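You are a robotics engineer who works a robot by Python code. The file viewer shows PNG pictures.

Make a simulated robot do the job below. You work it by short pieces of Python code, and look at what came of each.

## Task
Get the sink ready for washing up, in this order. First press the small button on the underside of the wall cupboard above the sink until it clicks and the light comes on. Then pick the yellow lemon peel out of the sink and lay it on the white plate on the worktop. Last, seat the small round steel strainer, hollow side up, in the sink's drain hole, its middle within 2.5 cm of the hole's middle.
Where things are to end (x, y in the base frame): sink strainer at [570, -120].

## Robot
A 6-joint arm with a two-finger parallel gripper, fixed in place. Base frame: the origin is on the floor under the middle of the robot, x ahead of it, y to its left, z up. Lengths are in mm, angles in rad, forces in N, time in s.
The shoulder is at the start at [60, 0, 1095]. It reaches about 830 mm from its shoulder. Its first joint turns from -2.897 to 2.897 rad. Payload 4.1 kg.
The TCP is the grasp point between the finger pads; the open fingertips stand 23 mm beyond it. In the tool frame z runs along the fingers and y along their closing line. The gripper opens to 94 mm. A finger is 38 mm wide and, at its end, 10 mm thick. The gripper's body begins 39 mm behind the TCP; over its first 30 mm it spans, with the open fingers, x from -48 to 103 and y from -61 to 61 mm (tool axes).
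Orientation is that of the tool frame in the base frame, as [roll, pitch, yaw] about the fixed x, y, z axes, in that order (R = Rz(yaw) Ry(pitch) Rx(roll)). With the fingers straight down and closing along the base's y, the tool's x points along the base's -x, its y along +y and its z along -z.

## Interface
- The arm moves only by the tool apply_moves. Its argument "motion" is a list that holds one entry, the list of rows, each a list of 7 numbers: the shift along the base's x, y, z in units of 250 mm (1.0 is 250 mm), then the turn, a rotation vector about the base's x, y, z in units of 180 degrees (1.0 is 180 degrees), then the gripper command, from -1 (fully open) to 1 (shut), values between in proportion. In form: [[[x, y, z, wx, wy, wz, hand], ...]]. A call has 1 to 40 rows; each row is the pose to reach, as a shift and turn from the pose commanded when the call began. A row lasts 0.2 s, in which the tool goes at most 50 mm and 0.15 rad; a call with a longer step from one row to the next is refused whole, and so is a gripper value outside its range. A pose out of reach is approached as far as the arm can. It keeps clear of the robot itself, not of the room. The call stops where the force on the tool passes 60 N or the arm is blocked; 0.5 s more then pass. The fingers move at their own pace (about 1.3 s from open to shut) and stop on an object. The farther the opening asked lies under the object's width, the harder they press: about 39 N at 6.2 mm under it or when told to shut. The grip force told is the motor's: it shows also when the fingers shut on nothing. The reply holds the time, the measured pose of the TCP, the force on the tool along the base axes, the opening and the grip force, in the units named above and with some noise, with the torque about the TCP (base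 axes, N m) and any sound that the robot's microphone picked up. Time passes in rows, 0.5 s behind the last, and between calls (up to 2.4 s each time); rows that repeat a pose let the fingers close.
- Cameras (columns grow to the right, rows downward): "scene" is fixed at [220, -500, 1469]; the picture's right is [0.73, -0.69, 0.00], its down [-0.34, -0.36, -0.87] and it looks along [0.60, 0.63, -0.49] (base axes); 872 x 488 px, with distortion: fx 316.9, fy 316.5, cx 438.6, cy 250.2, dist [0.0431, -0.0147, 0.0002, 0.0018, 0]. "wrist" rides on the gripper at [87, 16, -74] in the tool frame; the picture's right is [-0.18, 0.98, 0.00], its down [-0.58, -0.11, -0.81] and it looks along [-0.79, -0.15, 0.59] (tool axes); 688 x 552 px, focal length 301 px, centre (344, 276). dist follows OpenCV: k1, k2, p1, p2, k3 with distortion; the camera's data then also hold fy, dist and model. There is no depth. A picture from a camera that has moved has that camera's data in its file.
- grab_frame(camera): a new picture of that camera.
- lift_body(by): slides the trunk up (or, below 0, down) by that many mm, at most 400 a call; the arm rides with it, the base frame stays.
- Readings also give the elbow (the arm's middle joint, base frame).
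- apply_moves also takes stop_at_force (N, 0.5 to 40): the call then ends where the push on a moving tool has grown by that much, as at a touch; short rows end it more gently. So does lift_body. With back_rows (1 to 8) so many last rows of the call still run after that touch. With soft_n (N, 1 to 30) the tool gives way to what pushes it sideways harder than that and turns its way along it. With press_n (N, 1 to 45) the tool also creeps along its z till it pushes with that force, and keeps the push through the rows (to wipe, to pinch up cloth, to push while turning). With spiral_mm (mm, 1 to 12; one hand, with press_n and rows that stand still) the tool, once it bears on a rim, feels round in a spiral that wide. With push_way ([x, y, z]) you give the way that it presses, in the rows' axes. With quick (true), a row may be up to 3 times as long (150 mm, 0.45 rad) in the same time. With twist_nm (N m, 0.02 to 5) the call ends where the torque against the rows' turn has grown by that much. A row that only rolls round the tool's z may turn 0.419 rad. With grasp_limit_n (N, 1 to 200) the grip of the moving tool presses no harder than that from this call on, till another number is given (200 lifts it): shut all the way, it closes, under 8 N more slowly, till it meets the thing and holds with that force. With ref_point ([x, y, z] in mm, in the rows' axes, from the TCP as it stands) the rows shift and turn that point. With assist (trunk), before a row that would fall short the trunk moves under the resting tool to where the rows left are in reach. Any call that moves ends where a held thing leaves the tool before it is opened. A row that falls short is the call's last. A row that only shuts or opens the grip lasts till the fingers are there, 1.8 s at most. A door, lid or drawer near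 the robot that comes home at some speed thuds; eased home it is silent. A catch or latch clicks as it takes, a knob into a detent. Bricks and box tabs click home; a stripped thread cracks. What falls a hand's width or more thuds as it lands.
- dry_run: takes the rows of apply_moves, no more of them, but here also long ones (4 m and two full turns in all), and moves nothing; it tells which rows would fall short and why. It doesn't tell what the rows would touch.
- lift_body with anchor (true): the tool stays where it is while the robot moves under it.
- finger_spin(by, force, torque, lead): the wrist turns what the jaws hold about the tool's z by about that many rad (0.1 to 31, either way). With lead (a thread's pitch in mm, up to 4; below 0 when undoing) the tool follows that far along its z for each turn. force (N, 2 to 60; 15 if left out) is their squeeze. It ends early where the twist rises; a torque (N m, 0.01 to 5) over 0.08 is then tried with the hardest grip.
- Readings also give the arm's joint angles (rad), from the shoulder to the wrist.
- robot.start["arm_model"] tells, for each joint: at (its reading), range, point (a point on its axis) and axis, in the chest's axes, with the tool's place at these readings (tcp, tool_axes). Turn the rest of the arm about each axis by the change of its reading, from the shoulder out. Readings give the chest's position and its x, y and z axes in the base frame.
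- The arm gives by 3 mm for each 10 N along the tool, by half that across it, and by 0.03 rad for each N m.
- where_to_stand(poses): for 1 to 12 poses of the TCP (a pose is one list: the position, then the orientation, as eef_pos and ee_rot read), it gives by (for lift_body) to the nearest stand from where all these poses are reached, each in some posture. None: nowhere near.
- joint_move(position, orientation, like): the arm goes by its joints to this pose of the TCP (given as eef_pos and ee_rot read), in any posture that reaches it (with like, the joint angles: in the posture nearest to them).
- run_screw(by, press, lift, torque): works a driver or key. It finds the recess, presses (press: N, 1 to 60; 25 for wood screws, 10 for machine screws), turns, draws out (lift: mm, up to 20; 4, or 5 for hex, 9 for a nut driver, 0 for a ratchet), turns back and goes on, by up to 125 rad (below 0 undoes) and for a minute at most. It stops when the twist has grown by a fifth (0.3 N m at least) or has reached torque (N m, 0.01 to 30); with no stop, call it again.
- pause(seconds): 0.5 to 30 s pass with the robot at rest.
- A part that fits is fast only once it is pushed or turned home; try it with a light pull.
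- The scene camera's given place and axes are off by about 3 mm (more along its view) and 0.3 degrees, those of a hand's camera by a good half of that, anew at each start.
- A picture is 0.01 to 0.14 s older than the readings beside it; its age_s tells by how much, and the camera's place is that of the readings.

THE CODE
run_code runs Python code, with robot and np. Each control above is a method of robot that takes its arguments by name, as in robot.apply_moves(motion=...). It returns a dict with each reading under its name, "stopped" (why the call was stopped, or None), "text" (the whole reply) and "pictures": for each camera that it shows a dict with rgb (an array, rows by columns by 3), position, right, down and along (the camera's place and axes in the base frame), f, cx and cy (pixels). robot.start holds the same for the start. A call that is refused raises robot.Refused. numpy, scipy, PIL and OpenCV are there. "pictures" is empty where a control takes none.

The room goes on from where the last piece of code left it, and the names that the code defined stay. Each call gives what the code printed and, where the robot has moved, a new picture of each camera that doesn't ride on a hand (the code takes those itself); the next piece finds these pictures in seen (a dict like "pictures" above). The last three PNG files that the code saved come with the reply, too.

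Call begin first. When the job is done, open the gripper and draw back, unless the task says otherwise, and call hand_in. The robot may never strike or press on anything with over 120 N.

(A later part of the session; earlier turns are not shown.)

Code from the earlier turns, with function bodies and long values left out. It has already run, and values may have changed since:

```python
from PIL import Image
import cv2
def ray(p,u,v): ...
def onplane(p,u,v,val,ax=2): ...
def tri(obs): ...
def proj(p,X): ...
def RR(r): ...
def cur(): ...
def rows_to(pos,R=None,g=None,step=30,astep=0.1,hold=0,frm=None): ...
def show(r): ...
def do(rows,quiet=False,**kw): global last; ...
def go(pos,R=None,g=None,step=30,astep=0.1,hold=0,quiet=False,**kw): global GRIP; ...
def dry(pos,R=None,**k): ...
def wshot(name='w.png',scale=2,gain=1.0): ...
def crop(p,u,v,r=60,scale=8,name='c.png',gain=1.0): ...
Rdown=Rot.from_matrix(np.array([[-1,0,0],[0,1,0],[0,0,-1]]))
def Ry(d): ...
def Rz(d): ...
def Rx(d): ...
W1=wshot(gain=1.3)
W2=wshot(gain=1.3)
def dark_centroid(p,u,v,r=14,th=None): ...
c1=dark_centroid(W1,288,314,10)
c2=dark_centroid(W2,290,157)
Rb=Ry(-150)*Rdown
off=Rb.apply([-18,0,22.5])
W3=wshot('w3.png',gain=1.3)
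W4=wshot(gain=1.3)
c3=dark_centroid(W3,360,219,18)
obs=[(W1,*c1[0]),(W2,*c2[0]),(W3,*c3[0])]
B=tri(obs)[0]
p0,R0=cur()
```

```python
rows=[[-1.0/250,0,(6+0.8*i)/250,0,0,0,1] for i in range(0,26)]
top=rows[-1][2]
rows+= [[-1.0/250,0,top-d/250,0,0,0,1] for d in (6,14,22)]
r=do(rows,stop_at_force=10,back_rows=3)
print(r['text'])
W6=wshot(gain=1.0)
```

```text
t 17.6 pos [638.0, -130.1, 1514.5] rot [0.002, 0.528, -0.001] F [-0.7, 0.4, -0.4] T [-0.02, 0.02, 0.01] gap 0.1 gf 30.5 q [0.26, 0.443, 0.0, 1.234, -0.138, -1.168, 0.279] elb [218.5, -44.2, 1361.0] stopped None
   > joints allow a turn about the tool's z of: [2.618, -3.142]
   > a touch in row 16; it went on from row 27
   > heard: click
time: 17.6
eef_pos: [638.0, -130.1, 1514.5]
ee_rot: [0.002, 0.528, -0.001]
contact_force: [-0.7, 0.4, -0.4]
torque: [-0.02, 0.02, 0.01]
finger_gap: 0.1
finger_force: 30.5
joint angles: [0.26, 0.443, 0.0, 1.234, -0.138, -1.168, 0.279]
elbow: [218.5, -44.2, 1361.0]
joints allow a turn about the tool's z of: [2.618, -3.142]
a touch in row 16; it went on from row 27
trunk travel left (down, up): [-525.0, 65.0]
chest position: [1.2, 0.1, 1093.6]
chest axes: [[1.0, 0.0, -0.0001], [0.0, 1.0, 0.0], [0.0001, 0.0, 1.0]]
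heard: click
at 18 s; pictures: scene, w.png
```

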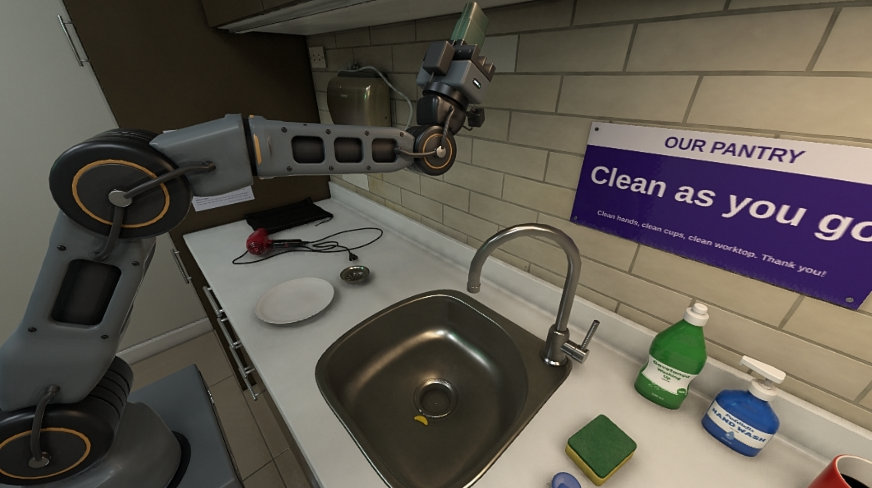

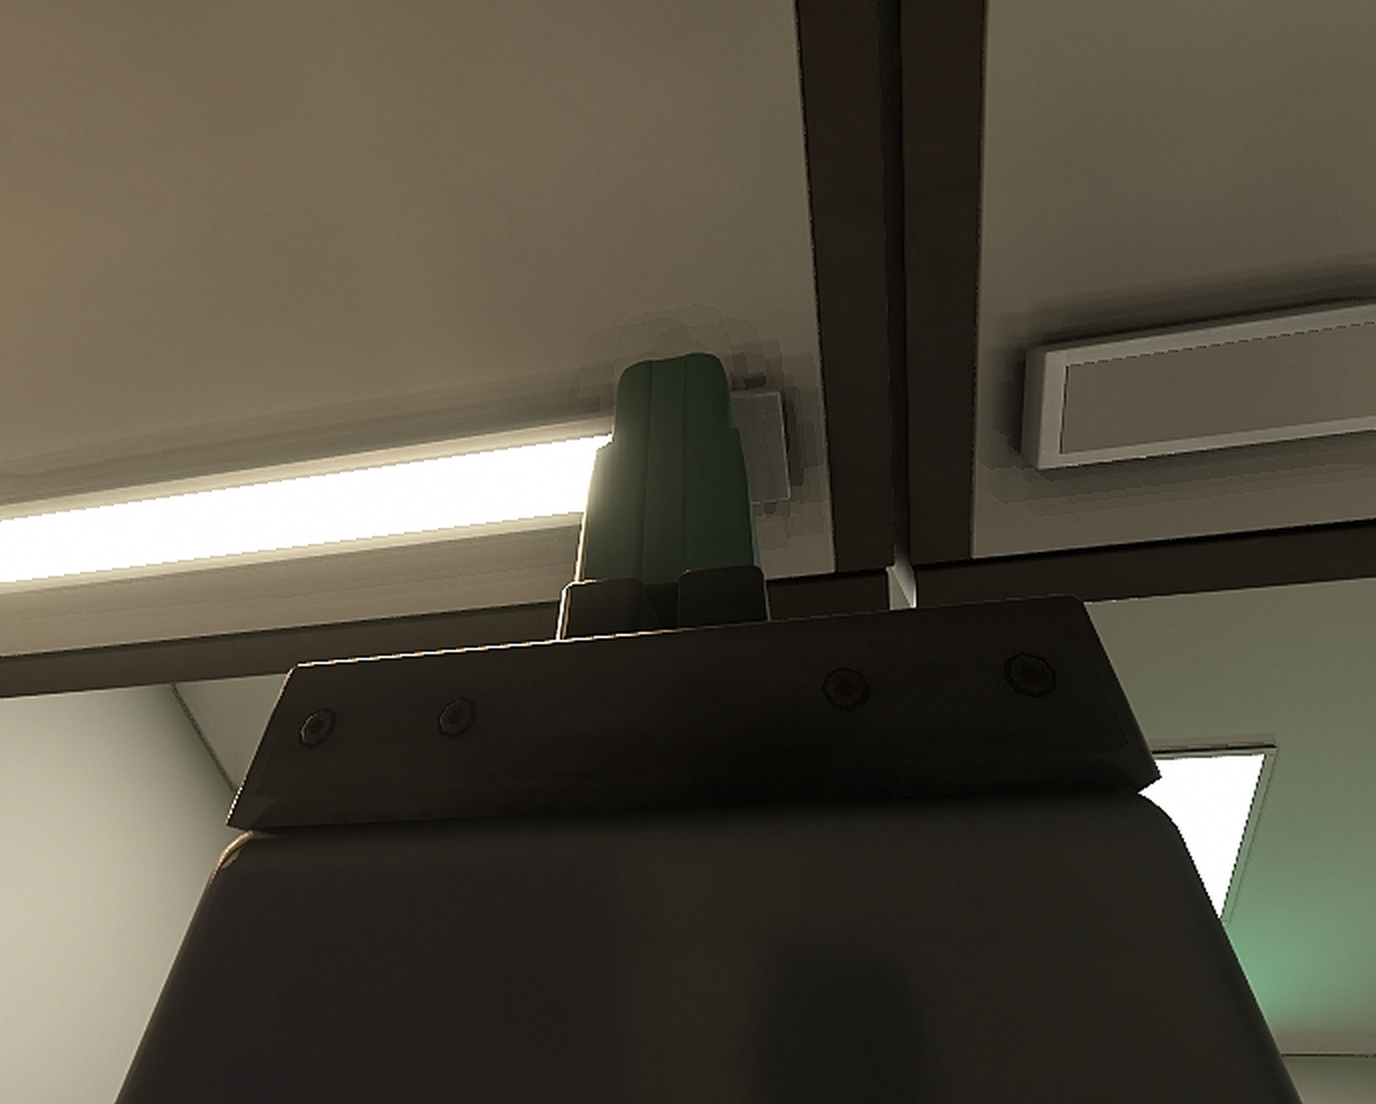

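```python
r=go([610,-110,1470],Rb)
r=go([510,-40,1390],Ry(-125)*Rdown)
r=go([500,0,1340],Ry(-105)*Rdown,g=-1,hold=1)
r=go([430,0,1200],Rdown,hold=3)
W7=wshot()
```

```text
t 18.5 pos [608.1, -110.0, 1469.1] rot [-0.005, 0.521, -0.004] F [0.2, 0.0, -1.1] T [0.0, -0.01, 0.0] gap 0.1 gf 30.5 q [0.236, 0.342, 0.0, 1.518, -0.122, -1.353, 0.227] elb [198.3, -31.9, 1377.7] stopped None
   > joints allow a turn about the tool's z of: [2.793, -3.142]
t 20.0 pos [510.9, -38.7, 1389.5] rot [-0.002, 0.957, -0.001] F [-0.4, -0.2, 0.0] T [-0.01, 0.03, -0.01] gap 0.1 gf 30.0 q [0.127, -0.14, 0.0, 2.182, -0.12, -1.091, 0.129] elb [52.9, 2.9, 1409.9] stopped None
   > joints allow a turn about the tool's z of: [2.793, -3.142]
t 21.5 pos [498.7, -2.2, 1342.8] rot [0.005, 1.31, 0.0] F [-0.3, -0.1, 0.4] T [0.0, -0.01, -0.01] gap 93.9 gf 0.1 q [0.009, -0.284, 0.0, 2.288, -0.009, -0.695, 0.009] elb [7.2, 0.1, 1406.1] stopped None
   > joints allow a turn about the tool's z of: [2.967, -2.967]
t 25.9 pos [429.9, 2.2, 1198.9] rot [3.138, 0.003, 3.135] F [-0.1, -0.8, 0.1] T [-0.01, 0.02, -0.03] gap 93.9 gf 0.0 q [-0.003, -0.01, 0.0, 1.784, 0.002, 1.365, 0.01] elb [95.9, -3.2, 1407.9] stopped None
   > mean force: [-0.39, 0.09, -0.22]
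   > joints allow a turn about the tool's z of: [2.967, -2.967]
at 26 s; pictures: scene, w.png
```

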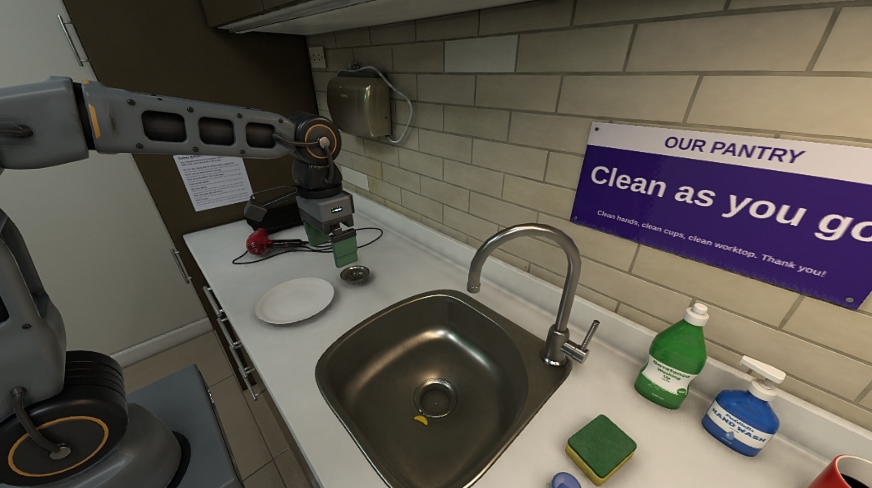

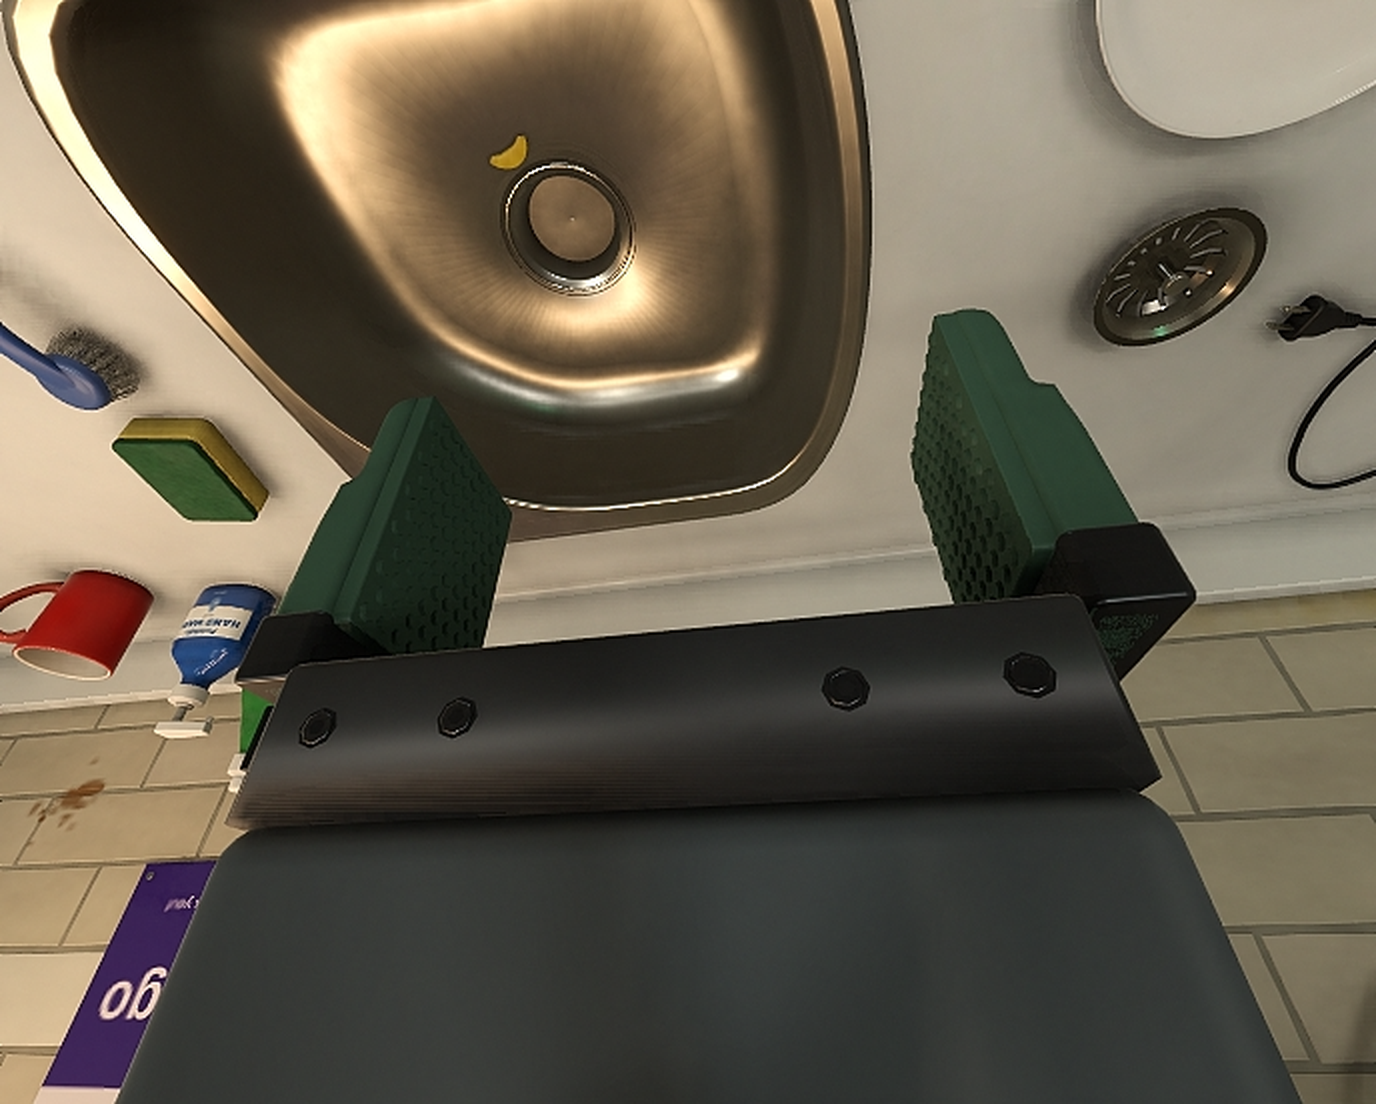

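```python
S1=seen['scene']
for z in (1000,1050,1100,1150,1200): print(z,onplane(S1,473,290,z))
r=go([420,-100,1150],Rz(-15)*Ry(-40)*Rdown,hold=3)
W8=wshot()
```

```text
1000 [ 718.367  -97.485 1000.   ]
1050 [ 665.236 -140.397 1050.   ]
1100 [ 612.105 -183.309 1100.   ]
1150 [ 558.975 -226.221 1150.   ]
1200 [ 505.844 -269.133 1200.   ]
t 28.2 pos [422.0, -101.0, 1150.5] rot [-3.136, 0.697, 2.883] F [-0.3, 0.4, -0.9] T [-0.01, -0.01, 0.02] gap 93.9 gf 0.1 q [0.274, -0.291, 0.0, 2.325, 0.007, 0.41, -0.017] elb [6.1, 16.9, 1400.6] stopped None
   > mean force: [0.51, -0.64, 0.13]
   > joints allow a turn about the tool's z of: [2.967, -2.967]
at 28 s; pictures: scene, w.png
```

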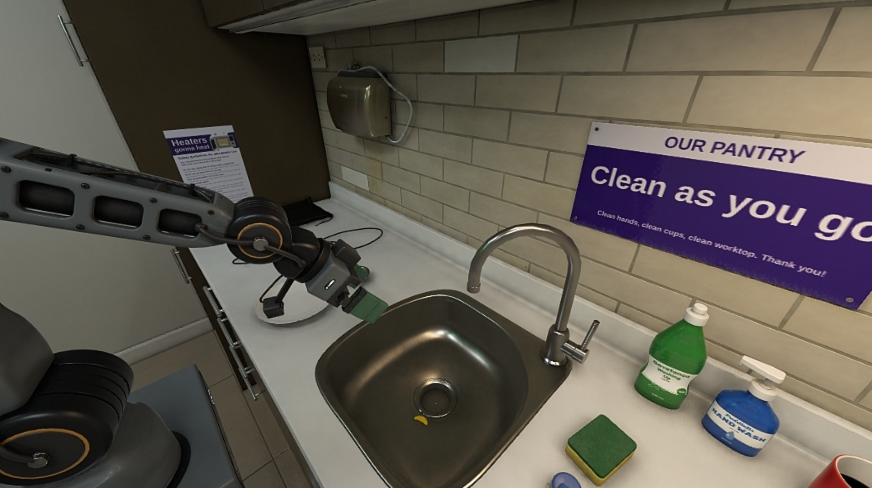

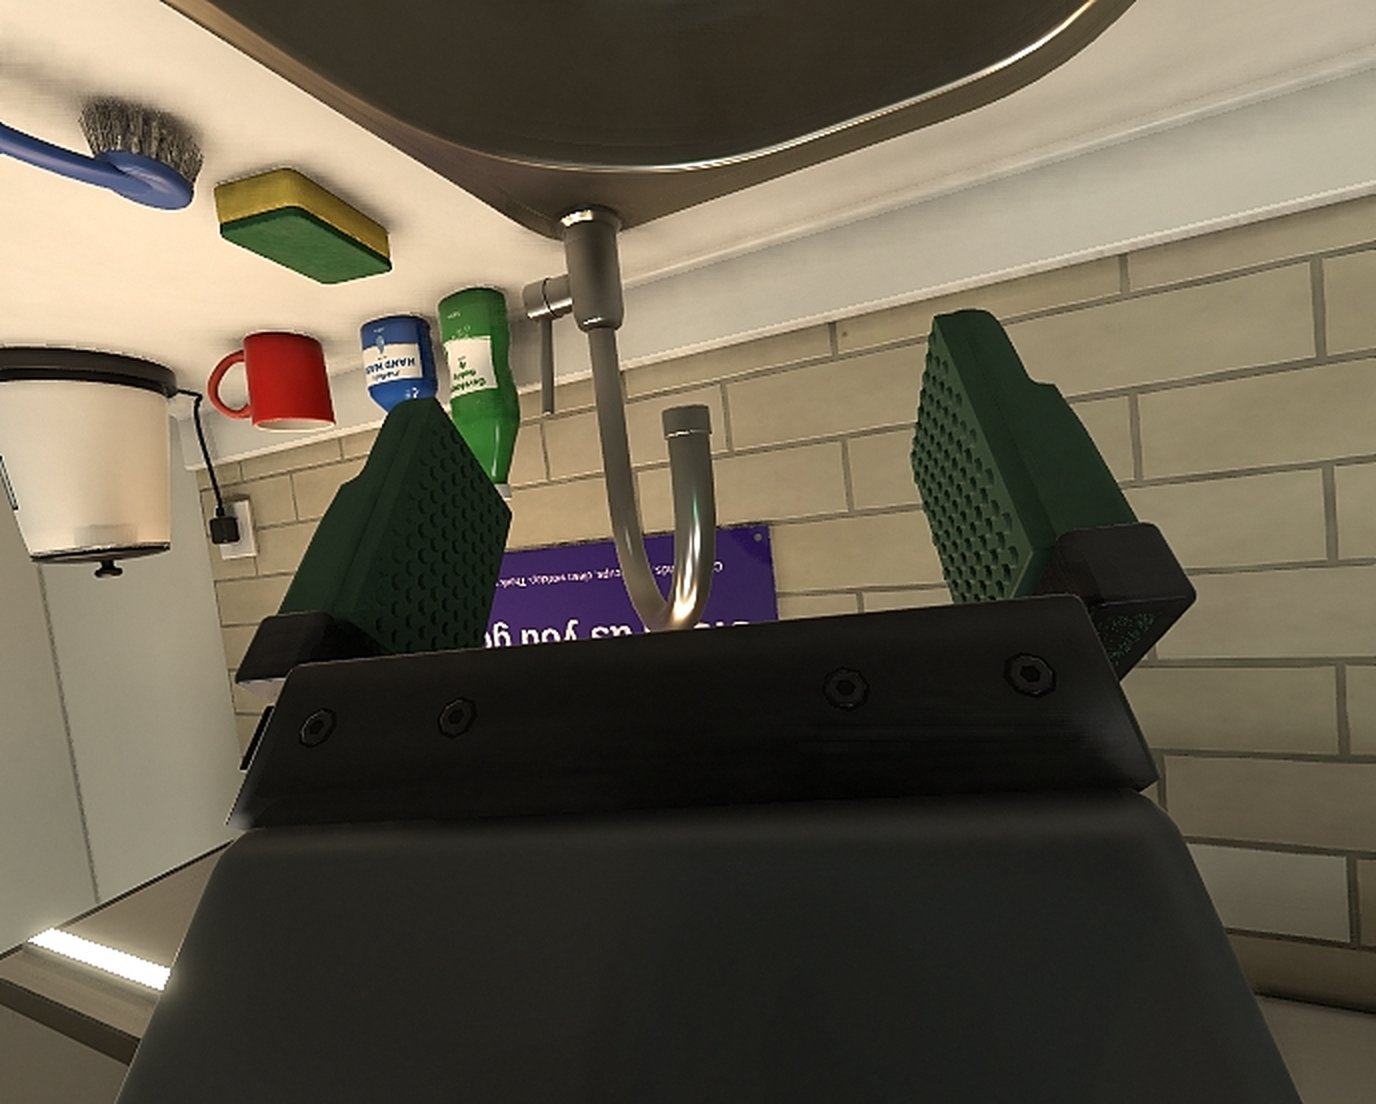

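```python
S2=seen['scene']
print('spout',tri([(S2,473,291),(W8,343,203)]))
print('tapbase',tri([(S2,555,357),(W8,295,113)]))
print('sponge corner',tri([(S2,602,415),(W8,195,133)]))
for uv in [(316,372),(330,348),(370,318),(420,295),(450,290),(480,305),(520,335),(570,375),(530,425),(490,470),(375,470),(335,410)]:
    print(uv,onplane(S2,*uv,910))
for uv in [(350,345),(325,375),(345,415),(380,470),(440,296),(490,320),(525,370),(520,410),(480,470)]:
    print('in',uv,onplane(S2,*uv,910))
eul=list(Rdown.as_euler('xyz'))
print(robot.where_to_stand(poses=[[503,-145,785]+eul,[570,-120,785]+eul,[596,273,935]+eul,[420,300,935]+eul,[450,0,1050]+eul])['text'])
dry([503,-145,785],Rdown)
```

```text
spout (array([ 618.208, -178.447, 1092.434]), array([0.465, 0.465]))
tapbase (array([ 766.778, -306.914,  902.631]), array([1.339, 1.339]))
sponge corner (array([ 679.302, -439.311,  929.397]), array([0.416, 0.416]))
(316, 372) [351.573  18.209 910.   ]
(330, 348) [404.284  60.166 910.   ]
(370, 318) [527.263  84.006 910.   ]
(420, 295) [685.092  68.594 910.   ]
(450, 290) [764.834  26.163 910.   ]
(480, 305) [775.851 -78.865 910.   ]
(520, 335) [ 758.829 -218.625  910.   ]
(570, 375) [ 736.52  -355.622  910.   ]
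(530, 425) [ 581.166 -357.909  910.   ]
(490, 470) [ 470.353 -354.6    910.   ]
(375, 470) [ 336.75  -228.349  910.   ]
(335, 410) [339.337 -89.595 910.   ]
in (350, 345) [442.234  36.396 910.   ]
in (325, 375) [361.793  -2.238 910.   ]
in (345, 415) [ 347.965 -111.635  910.   ]
in (380, 470) [ 342.528 -233.873  910.   ]
in (440, 296) [723.64   25.645 910.   ]
in (490, 320) [ 748.02  -135.544  910.   ]
in (525, 370) [ 678.505 -284.683  910.   ]
in (520, 410) [ 592.625 -329.349  910.   ]
in (480, 470) [ 458.689 -343.703  910.   ]
by: 0.0
every row is in reach
at 28 s; pictures: scene
```

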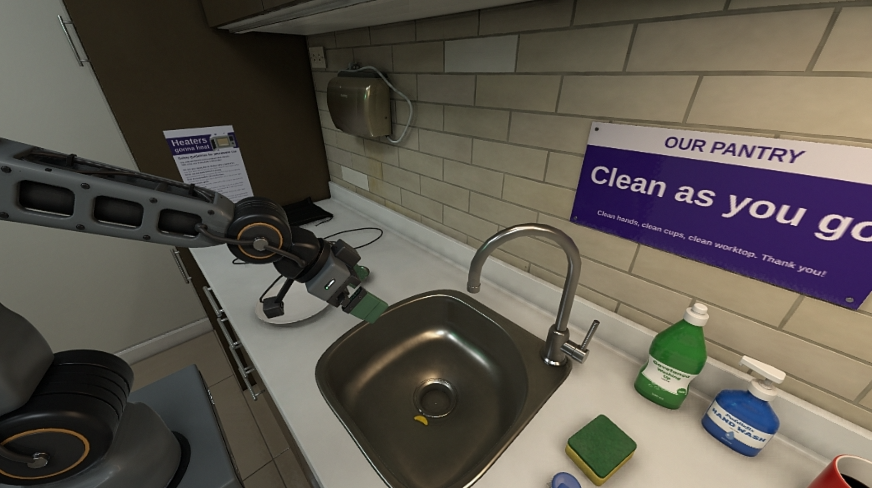

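```python
r=go([450,-90,1080],Rdown,hold=1)
r=go([480,-110,930],Rdown,hold=3)
W9=wshot()
```

```text
t 30.4 pos [449.2, -89.9, 1078.5] rot [-3.141, -0.001, -3.135] F [0.3, 0.3, 0.4] T [0.0, 0.02, -0.01] gap 93.9 gf 0.0 q [0.225, 0.18, 0.0, 1.923, 0.0, 1.038, -0.23] elb [150.2, -18.6, 1398.3] stopped None
   > joints allow a turn about the tool's z of: [3.142, -2.793]
t 32.3 pos [479.5, -111.5, 931.1] rot [3.141, -0.002, 3.137] F [-0.1, -0.4, 0.3] T [0.03, 0.07, 0.01] gap 93.9 gf 0.1 q [0.258, 0.539, 0.0, 1.909, 0.0, 0.695, -0.255] elb [245.2, -46.9, 1346.2] stopped None
   > mean force: [0.19, -0.02, -0.4]
   > joints allow a turn about the tool's z of: [3.142, -2.618]
at 32 s; pictures: scene, w.png
```

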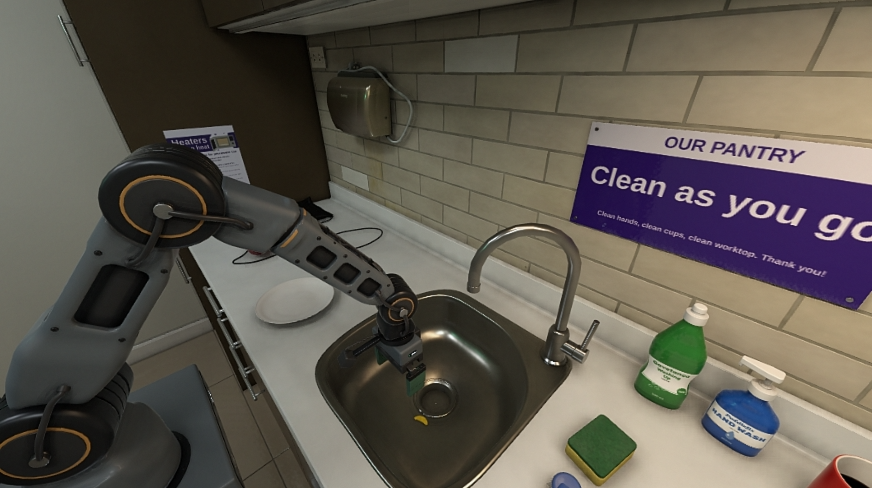

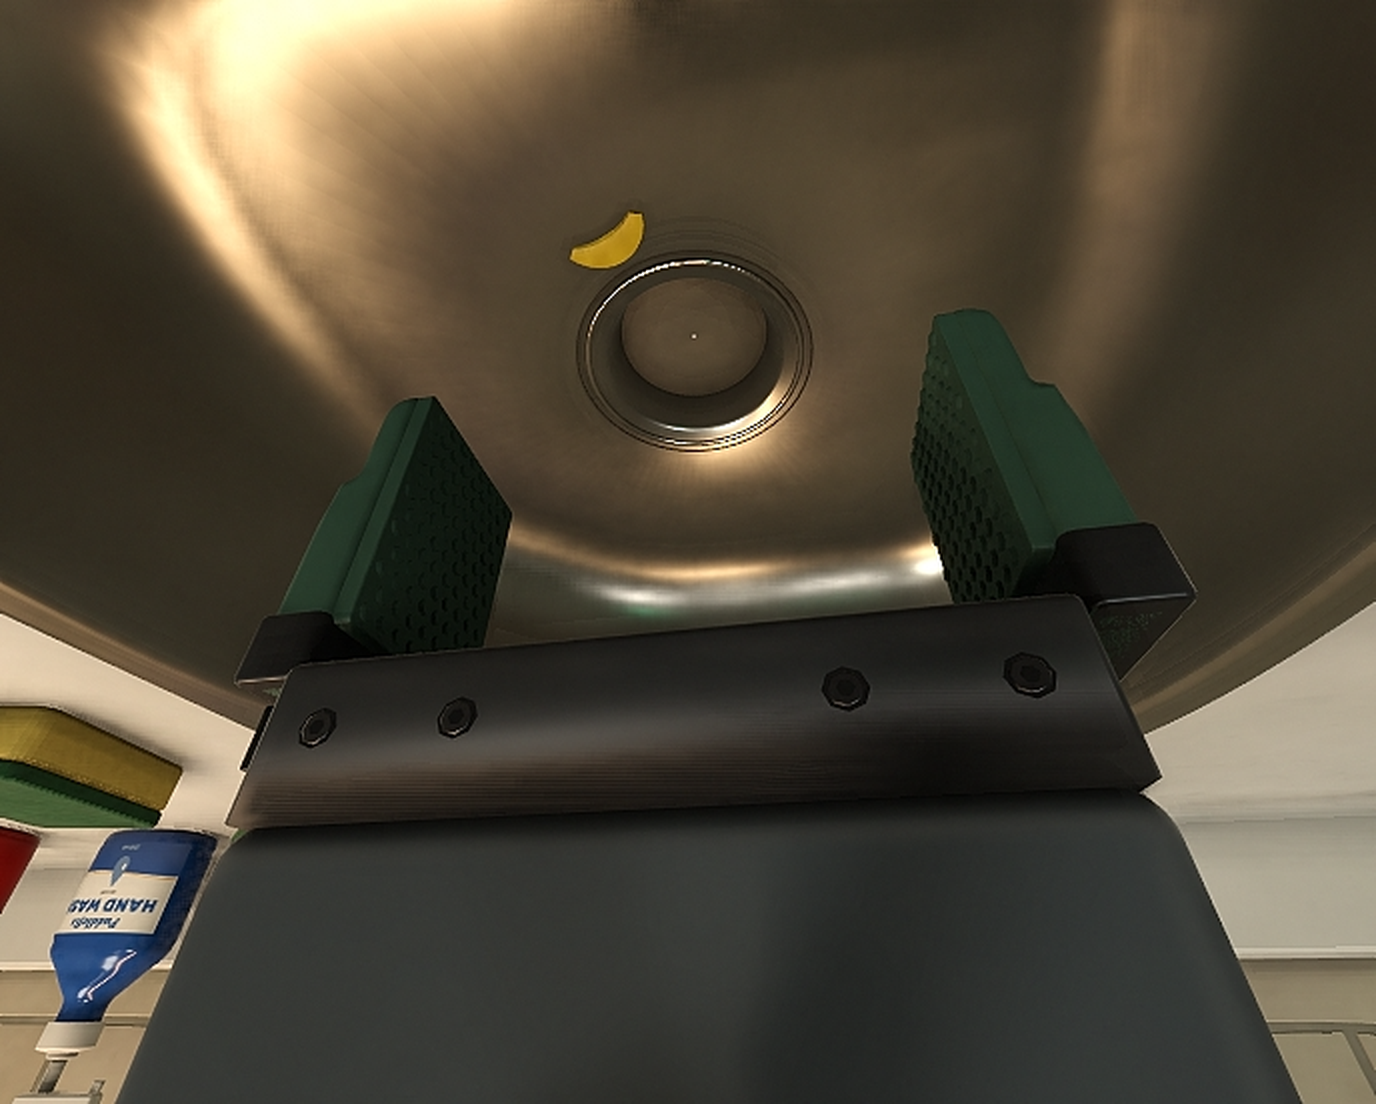

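```python
def yellow(p,u,v,r=50):
    a=p['rgb']; hsv=cv2.cvtColor(a,cv2.COLOR_RGB2HSV)
    m=((hsv[...,0]>=18)&(hsv[...,0]<=34)&(hsv[...,1]>165)&(hsv[...,2]>70)).astype(np.uint8)
    mm=np.zeros_like(m);mm[max(0,v-r):v+r,max(0,u-r):u+r]=1;m*=mm
    n,lab,st,ce=cv2.connectedComponentsWithStats(m)
    k=1+np.argmax(st[1:,4]);return lab==k,ce[k]
S3=seen['scene']
m9,c9=yellow(W9,305,122);m7,c7=yellow(W7,255,77,20);ms,cs=yellow(S3,421,420,15)
print(c9,c7,cs,m9.sum(),m7.sum(),ms.sum())
P,e=tri([(W9,*c9),(W7,*c7),(S3,*cs)]);print(P,e,tri([(W9,*c9),(W7,*c7)]))
vs,us=np.nonzero(m9);pts=np.array([onplane(W9,u,v,P[2]) for u,v in zip(us,vs)])[:,:2]
mu=pts.mean(0);ev,V=np.linalg.eigh(np.cov((pts-mu).T));print(mu,V,np.degrees(np.arctan2(V[1,1],V[0,1])))
q=(pts-mu)@V;print(q.min(0),q.max(0))
print('drain dot',tri([(W9,346.7,168),(W7,286,108.5),(S3,435,402.5)]))
def ortho(p,cx,cy,z,half=80,ppm=6,name='o.png',gain=1.0,grid=10):
    n=2*half*ppm
    ii,jj=np.mgrid[0:n,0:n]
    X=np.stack([cx+half-ii/ppm,cy+half-jj/ppm,np.full(ii.shape,float(z))],-1).reshape(-1,3)
    uv=proj(p,X).reshape(n,n,2).astype(np.float32)
    a=cv2.remap(np.clip(p['rgb']*float(gain),0,255).astype(np.uint8),uv[...,0],uv[...,1],cv2.INTER_CUBIC)
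    for x in range(int(np.ceil((cx-half)/grid)*grid),int(cx+half),grid):
        i=int((cx+half-x)*ppm);cv2.line(a,(0,i),(12,i),(0,255,255),1)
        if x%(2*grid)==0:cv2.putText(a,str(x),(14,i+4),0,0.45,(0,255,255),1)
        for y in range(int(np.ceil((cy-half)/grid)*grid),int(cy+half),grid):
            j=int((cy+half-y)*ppm);cv2.circle(a,(j,i),1,(0,255,255),-1)
    for y in range(int(np.ceil((cy-half)/grid)*grid),int(cy+half),grid):
        j=int((cy+half-y)*ppm)
        if y%(2*grid)==0:cv2.putText(a,str(y),(j-15,20),0,0.45,(0,255,255),1)
    Image.fromarray(a).save(name);return a
_=ortho(W9,550,-130,P[2],half=90,ppm=5)
```

```text
[305.702 121.872] [255.445  77.421] [421.328 418.761] 547 164 67
[ 502.27  -145.707  773.807] [0.54  1.876 1.397] (array([ 505.436, -147.531,  767.646]), array([1.038, 1.038]))
[ 501.864 -145.443] [[-0.947 -0.322]
 [-0.322  0.947]] 108.75878307957967
[ -7.561 -16.907] [ 7.07  15.833]
drain dot (array([ 564.368, -124.371,  748.116]), array([0.602, 1.308, 1.018]))
at 32 s; pictures: o.png
```

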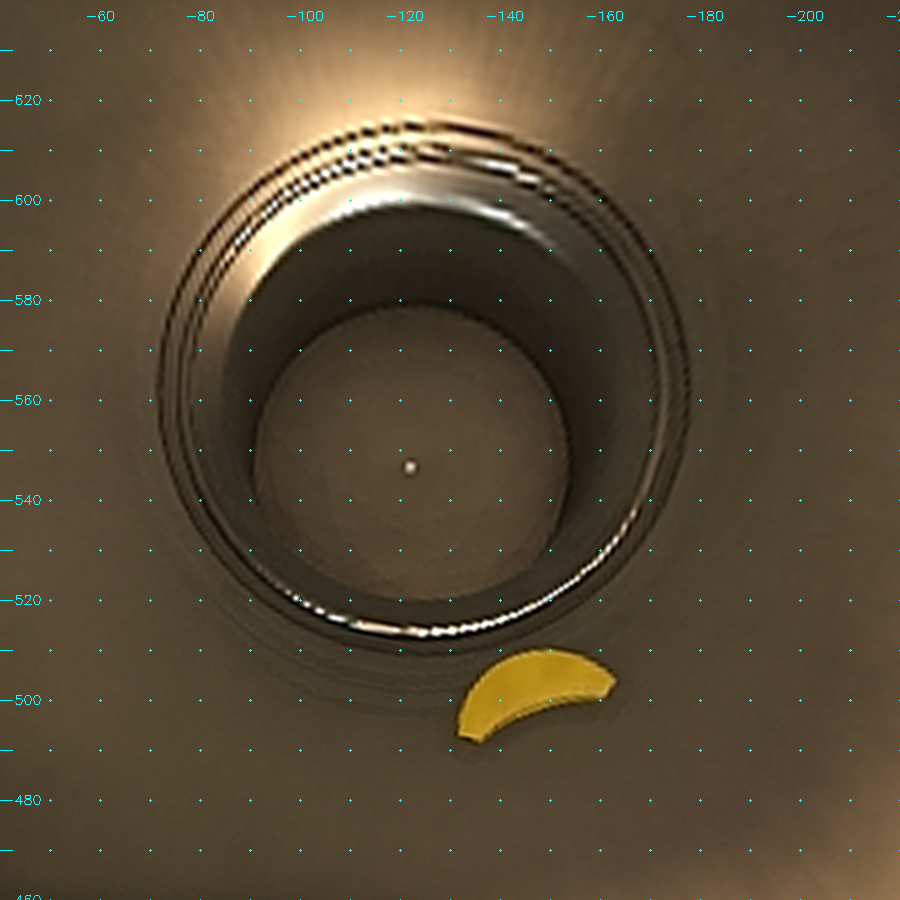

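```python
def G(gap): return 1-2*gap/94.
Rp=Rz(-71)*Rdown
dry([502,-145,850],Rp)
r=go([495,-130,900],Rp,hold=1)
r=go([502,-145,850],Rp,g=G(50),step=20,hold=4)
W10=wshot()
```

```text
every row is in reach
t 35.3 pos [496.6, -129.6, 899.2] rot [-3.139, 0.003, 1.898] F [-0.8, 0.0, 0.5] T [0.01, 0.01, 0.03] gap 93.9 gf 0.0 q [0.288, 0.66, 0.0, 1.82, -0.003, 0.663, 0.96] elb [273.0, -60.7, 1318.0] stopped None
   > joints allow a turn about the tool's z of: [1.92, -3.84]
t 36.7 pos [500.4, -145.0, 847.8] rot [3.138, -0.002, 1.902] F [-0.2, 0.6, -1.4] T [-0.01, -0.01, -0.02] gap 50.1 gf 0.0 q [0.318, 0.798, 0.0, 1.765, 0.009, 0.578, 0.913] elb [295.1, -77.7, 1289.1] stopped None
   > mean force: [0.09, -0.47, 0.03]
   > joints allow a turn about the tool's z of: [2.094, -3.84]
at 37 s; pictures: scene, w.png
```

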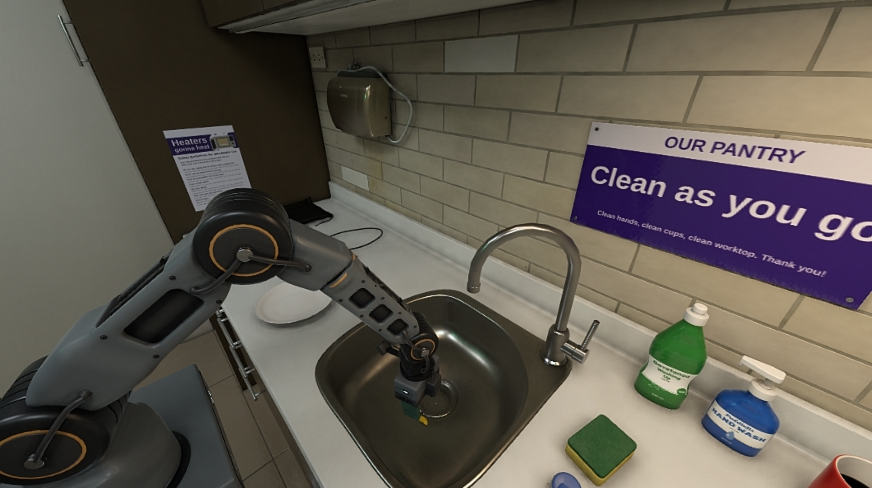

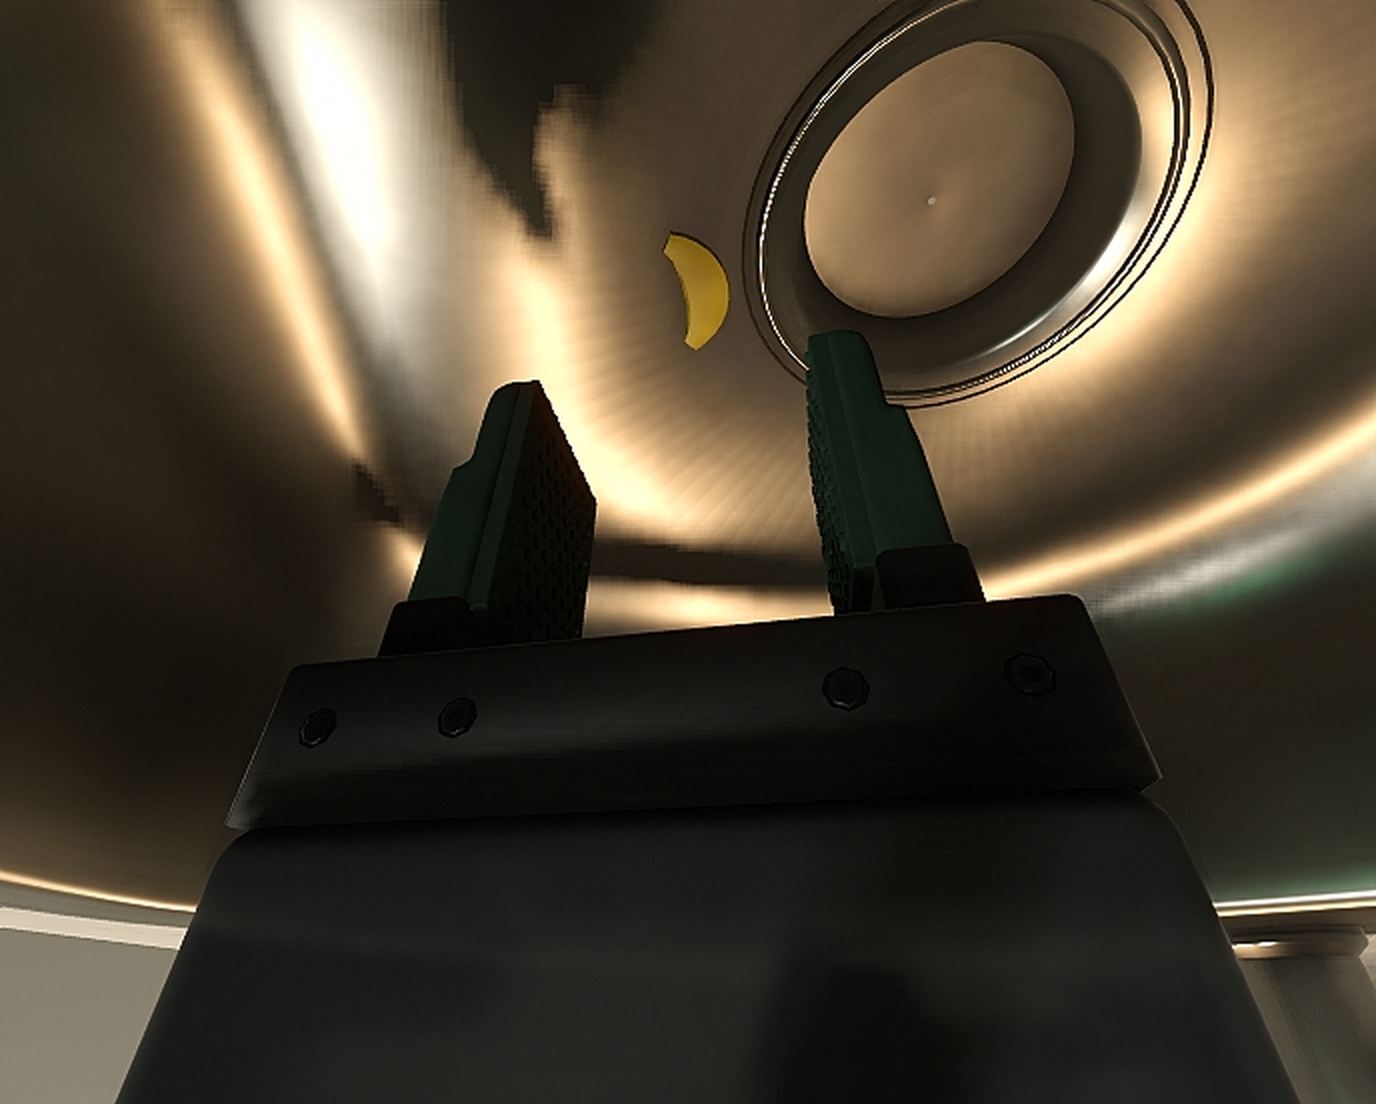

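```python
m10,c10=yellow(W10,350,146)
print(c10,tri([(W9,*c9),(W10,*c10)]),tri([(W9,*c9),(W10,*c10),(S3,*cs)]))
print('drain dot',tri([(W9,346.7,168),(W10,465.5,100)]))
crop(W10,350,146,45,10,name='c1.png',gain=1.3);crop(W9,305,122,30,15,name='c2.png',gain=1.3)
_=ortho(W10,550,-130,772,half=90,ppm=5)
```

```text
[349.579 143.93 ] (array([ 505.204, -146.665,  765.185]), array([0.743, 0.743])) (array([ 503.382, -144.494,  769.782]), array([1.686, 1.298, 1.243]))
drain dot (array([ 569.906, -125.615,  738.261]), array([0.66, 0.66]))
at 37 s; pictures: c1.png, c2.png, o.png
```

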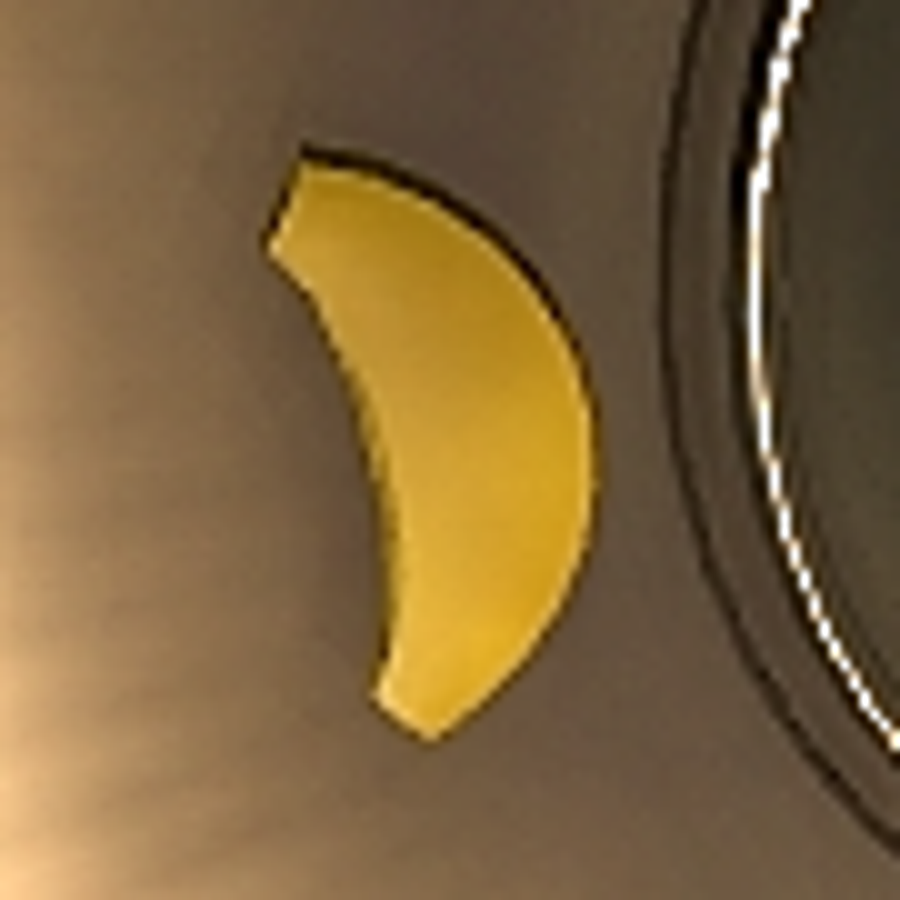

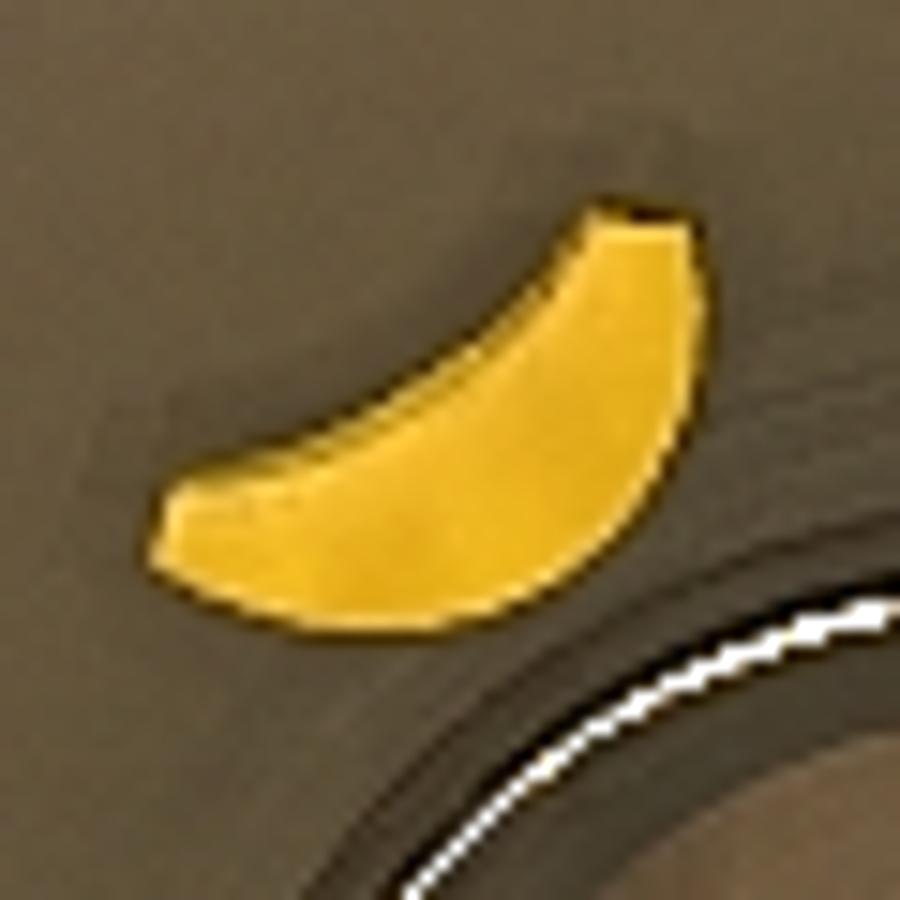

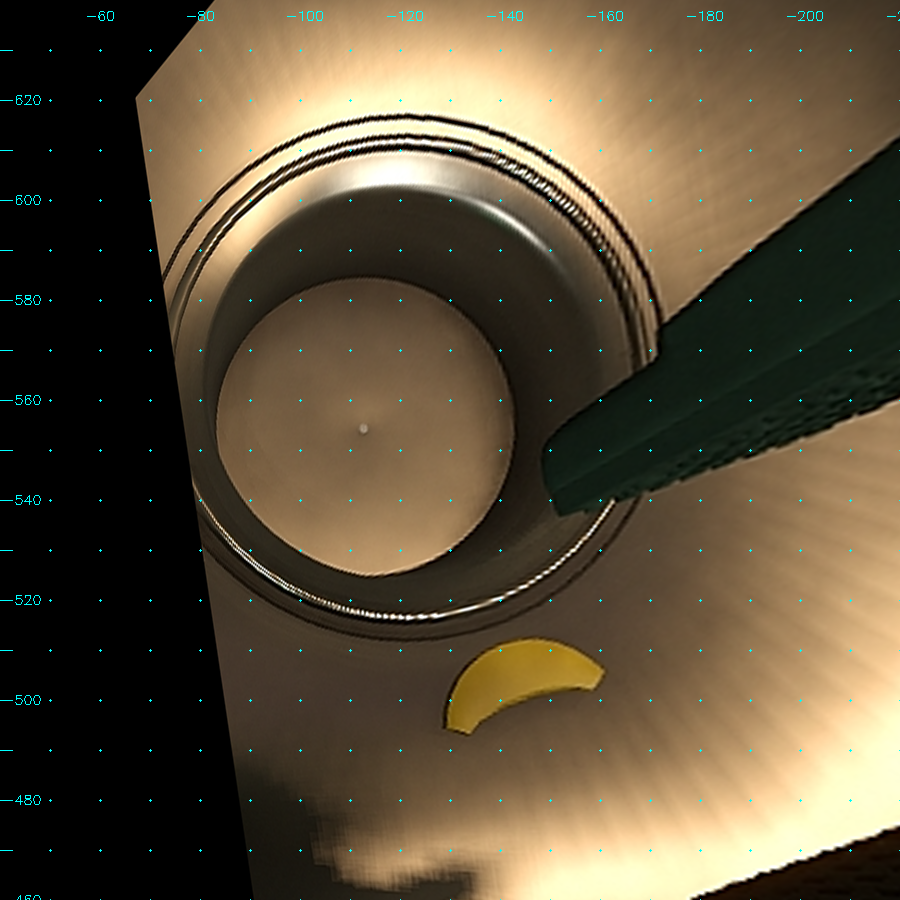

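```python
r=go([504.5,-146,801],Rp,g=G(30),step=10,hold=3,stop_at_force=4)
W11=wshot(gain=1.3)
m11,c11=yellow(W11,345,185,60)
print(c11,tri([(W9,*c9),(W10,*c10),(W11,*c11)]),tri([(W10,*c10),(W11,*c11)]))
```

```text
t 39.3 pos [504.0, -145.6, 803.3] rot [3.138, -0.002, 1.902] F [-1.0, 0.0, -0.3] T [0.02, 0.0, 0.0] gap 30.0 gf 0.0 q [0.319, 0.918, 0.0, 1.709, 0.01, 0.513, 0.911] elb [318.9, -86.4, 1254.6] stopped None
   > mean force: [0.18, -0.05, -0.27]
   > joints allow a turn about the tool's z of: [2.094, -3.84]
[345.08  191.009] (array([ 505.245, -146.738,  764.455]), array([0.996, 0.528, 0.492])) (array([ 504.974, -146.949,  763.5  ]), array([0.09, 0.09]))
at 39 s; pictures: scene, w.png
```

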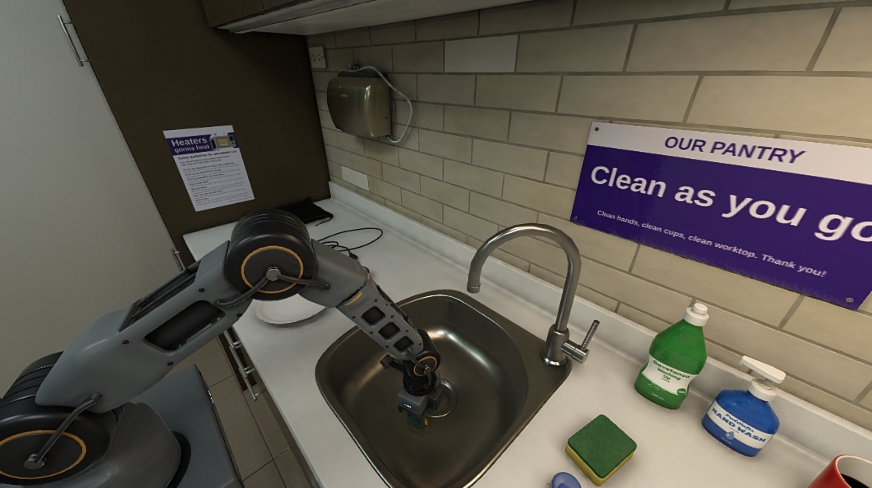

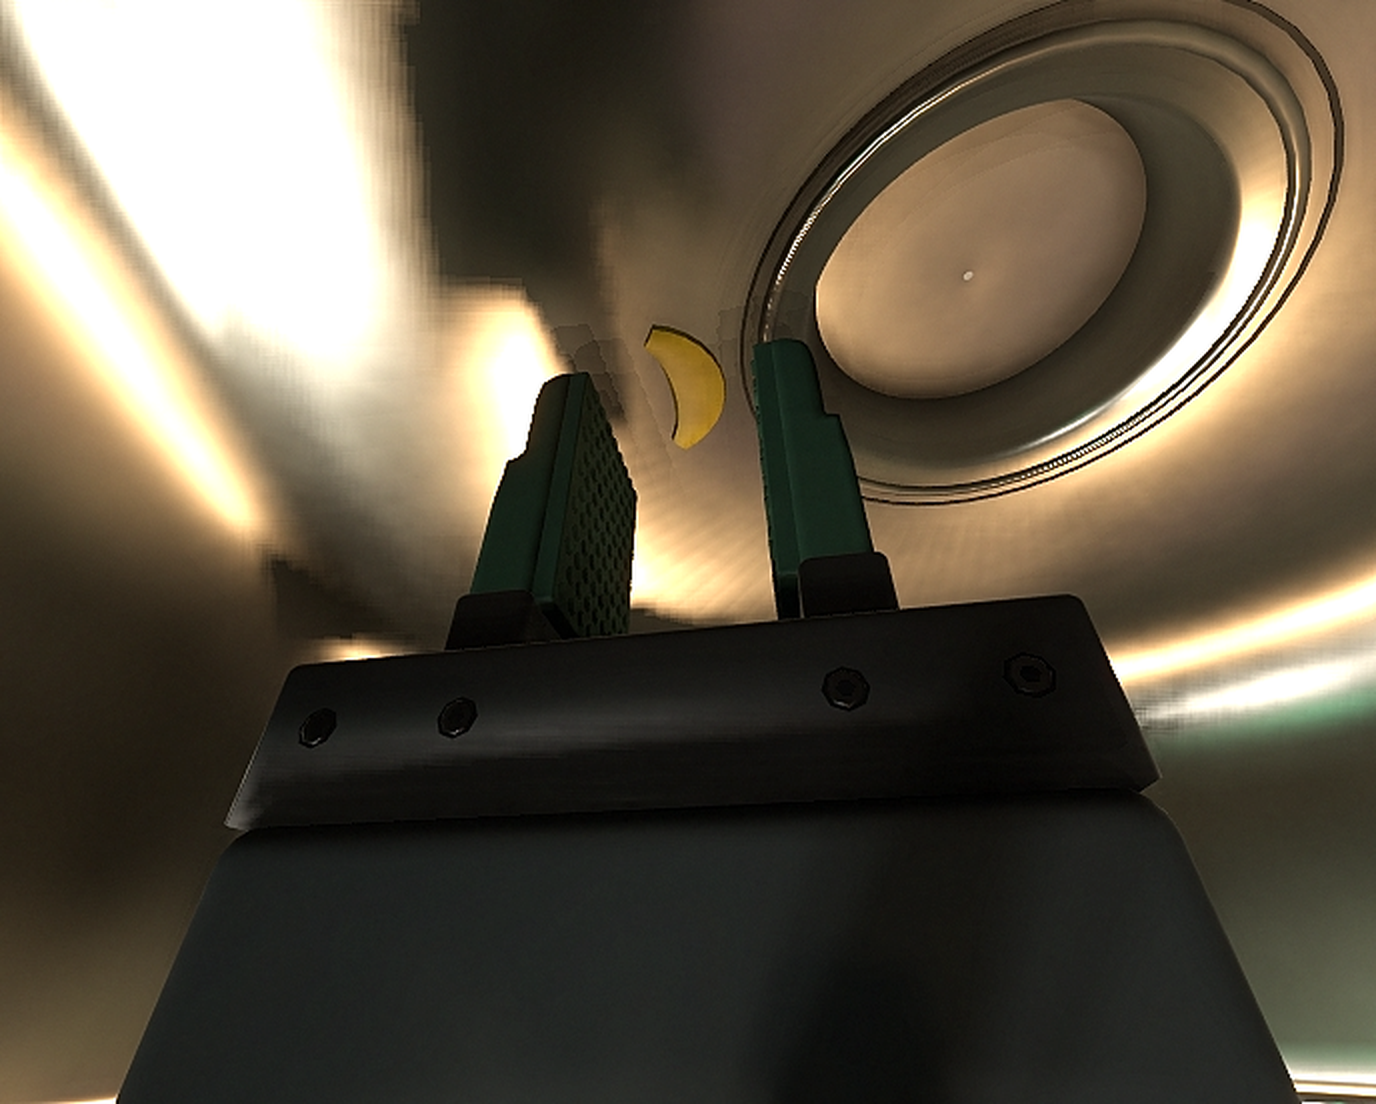

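```python
print('drain dot',tri([(W9,346.7,168),(W10,465.5,100),(W11,483.5,137.3)]))
r=go([505,-146.5,792],Rp,step=4,stop_at_force=3)
r=go([505,-146.5,776],None,step=0.7,stop_at_force=2.5)
W12=wshot(gain=1.3)
```

```text
drain dot (array([ 569.467, -125.572,  738.622]), array([0.798, 0.586, 0.439]))
t 40.3 pos [507.7, -147.3, 791.9] rot [-3.138, 0.002, 1.904] F [-0.3, 0.2, 1.0] T [-0.01, 0.03, -0.01] gap 30.0 gf 0.1 q [0.314, 0.956, 0.0, 1.679, -0.007, 0.51, 0.93] elb [321.4, -85.3, 1245.8] stopped None
   > joints allow a turn about the tool's z of: [2.094, -3.84]
t 42.3 pos [506.2, -145.5, 789.2] rot [-3.138, 0.002, 1.902] F [0.3, 0.6, -0.3] T [-0.04, -0.01, 0.04] gap 30.0 gf 0.0 q [0.316, 0.962, 0.0, 1.681, -0.007, 0.503, 0.929] elb [319.3, -86.6, 1242.7] stopped stopped in row 7: the force on the tool changed by as much as was asked; the commanded pose now lies on the row's line, as far along as the tool got
   > joints allow a turn about the tool's z of: [2.094, -3.84]
   > stopped in row 7: the force on the tool changed by as much as was asked; the commanded pose now lies on the row's line, as far along as the tool got
at 42 s; pictures: scene, w.png
```

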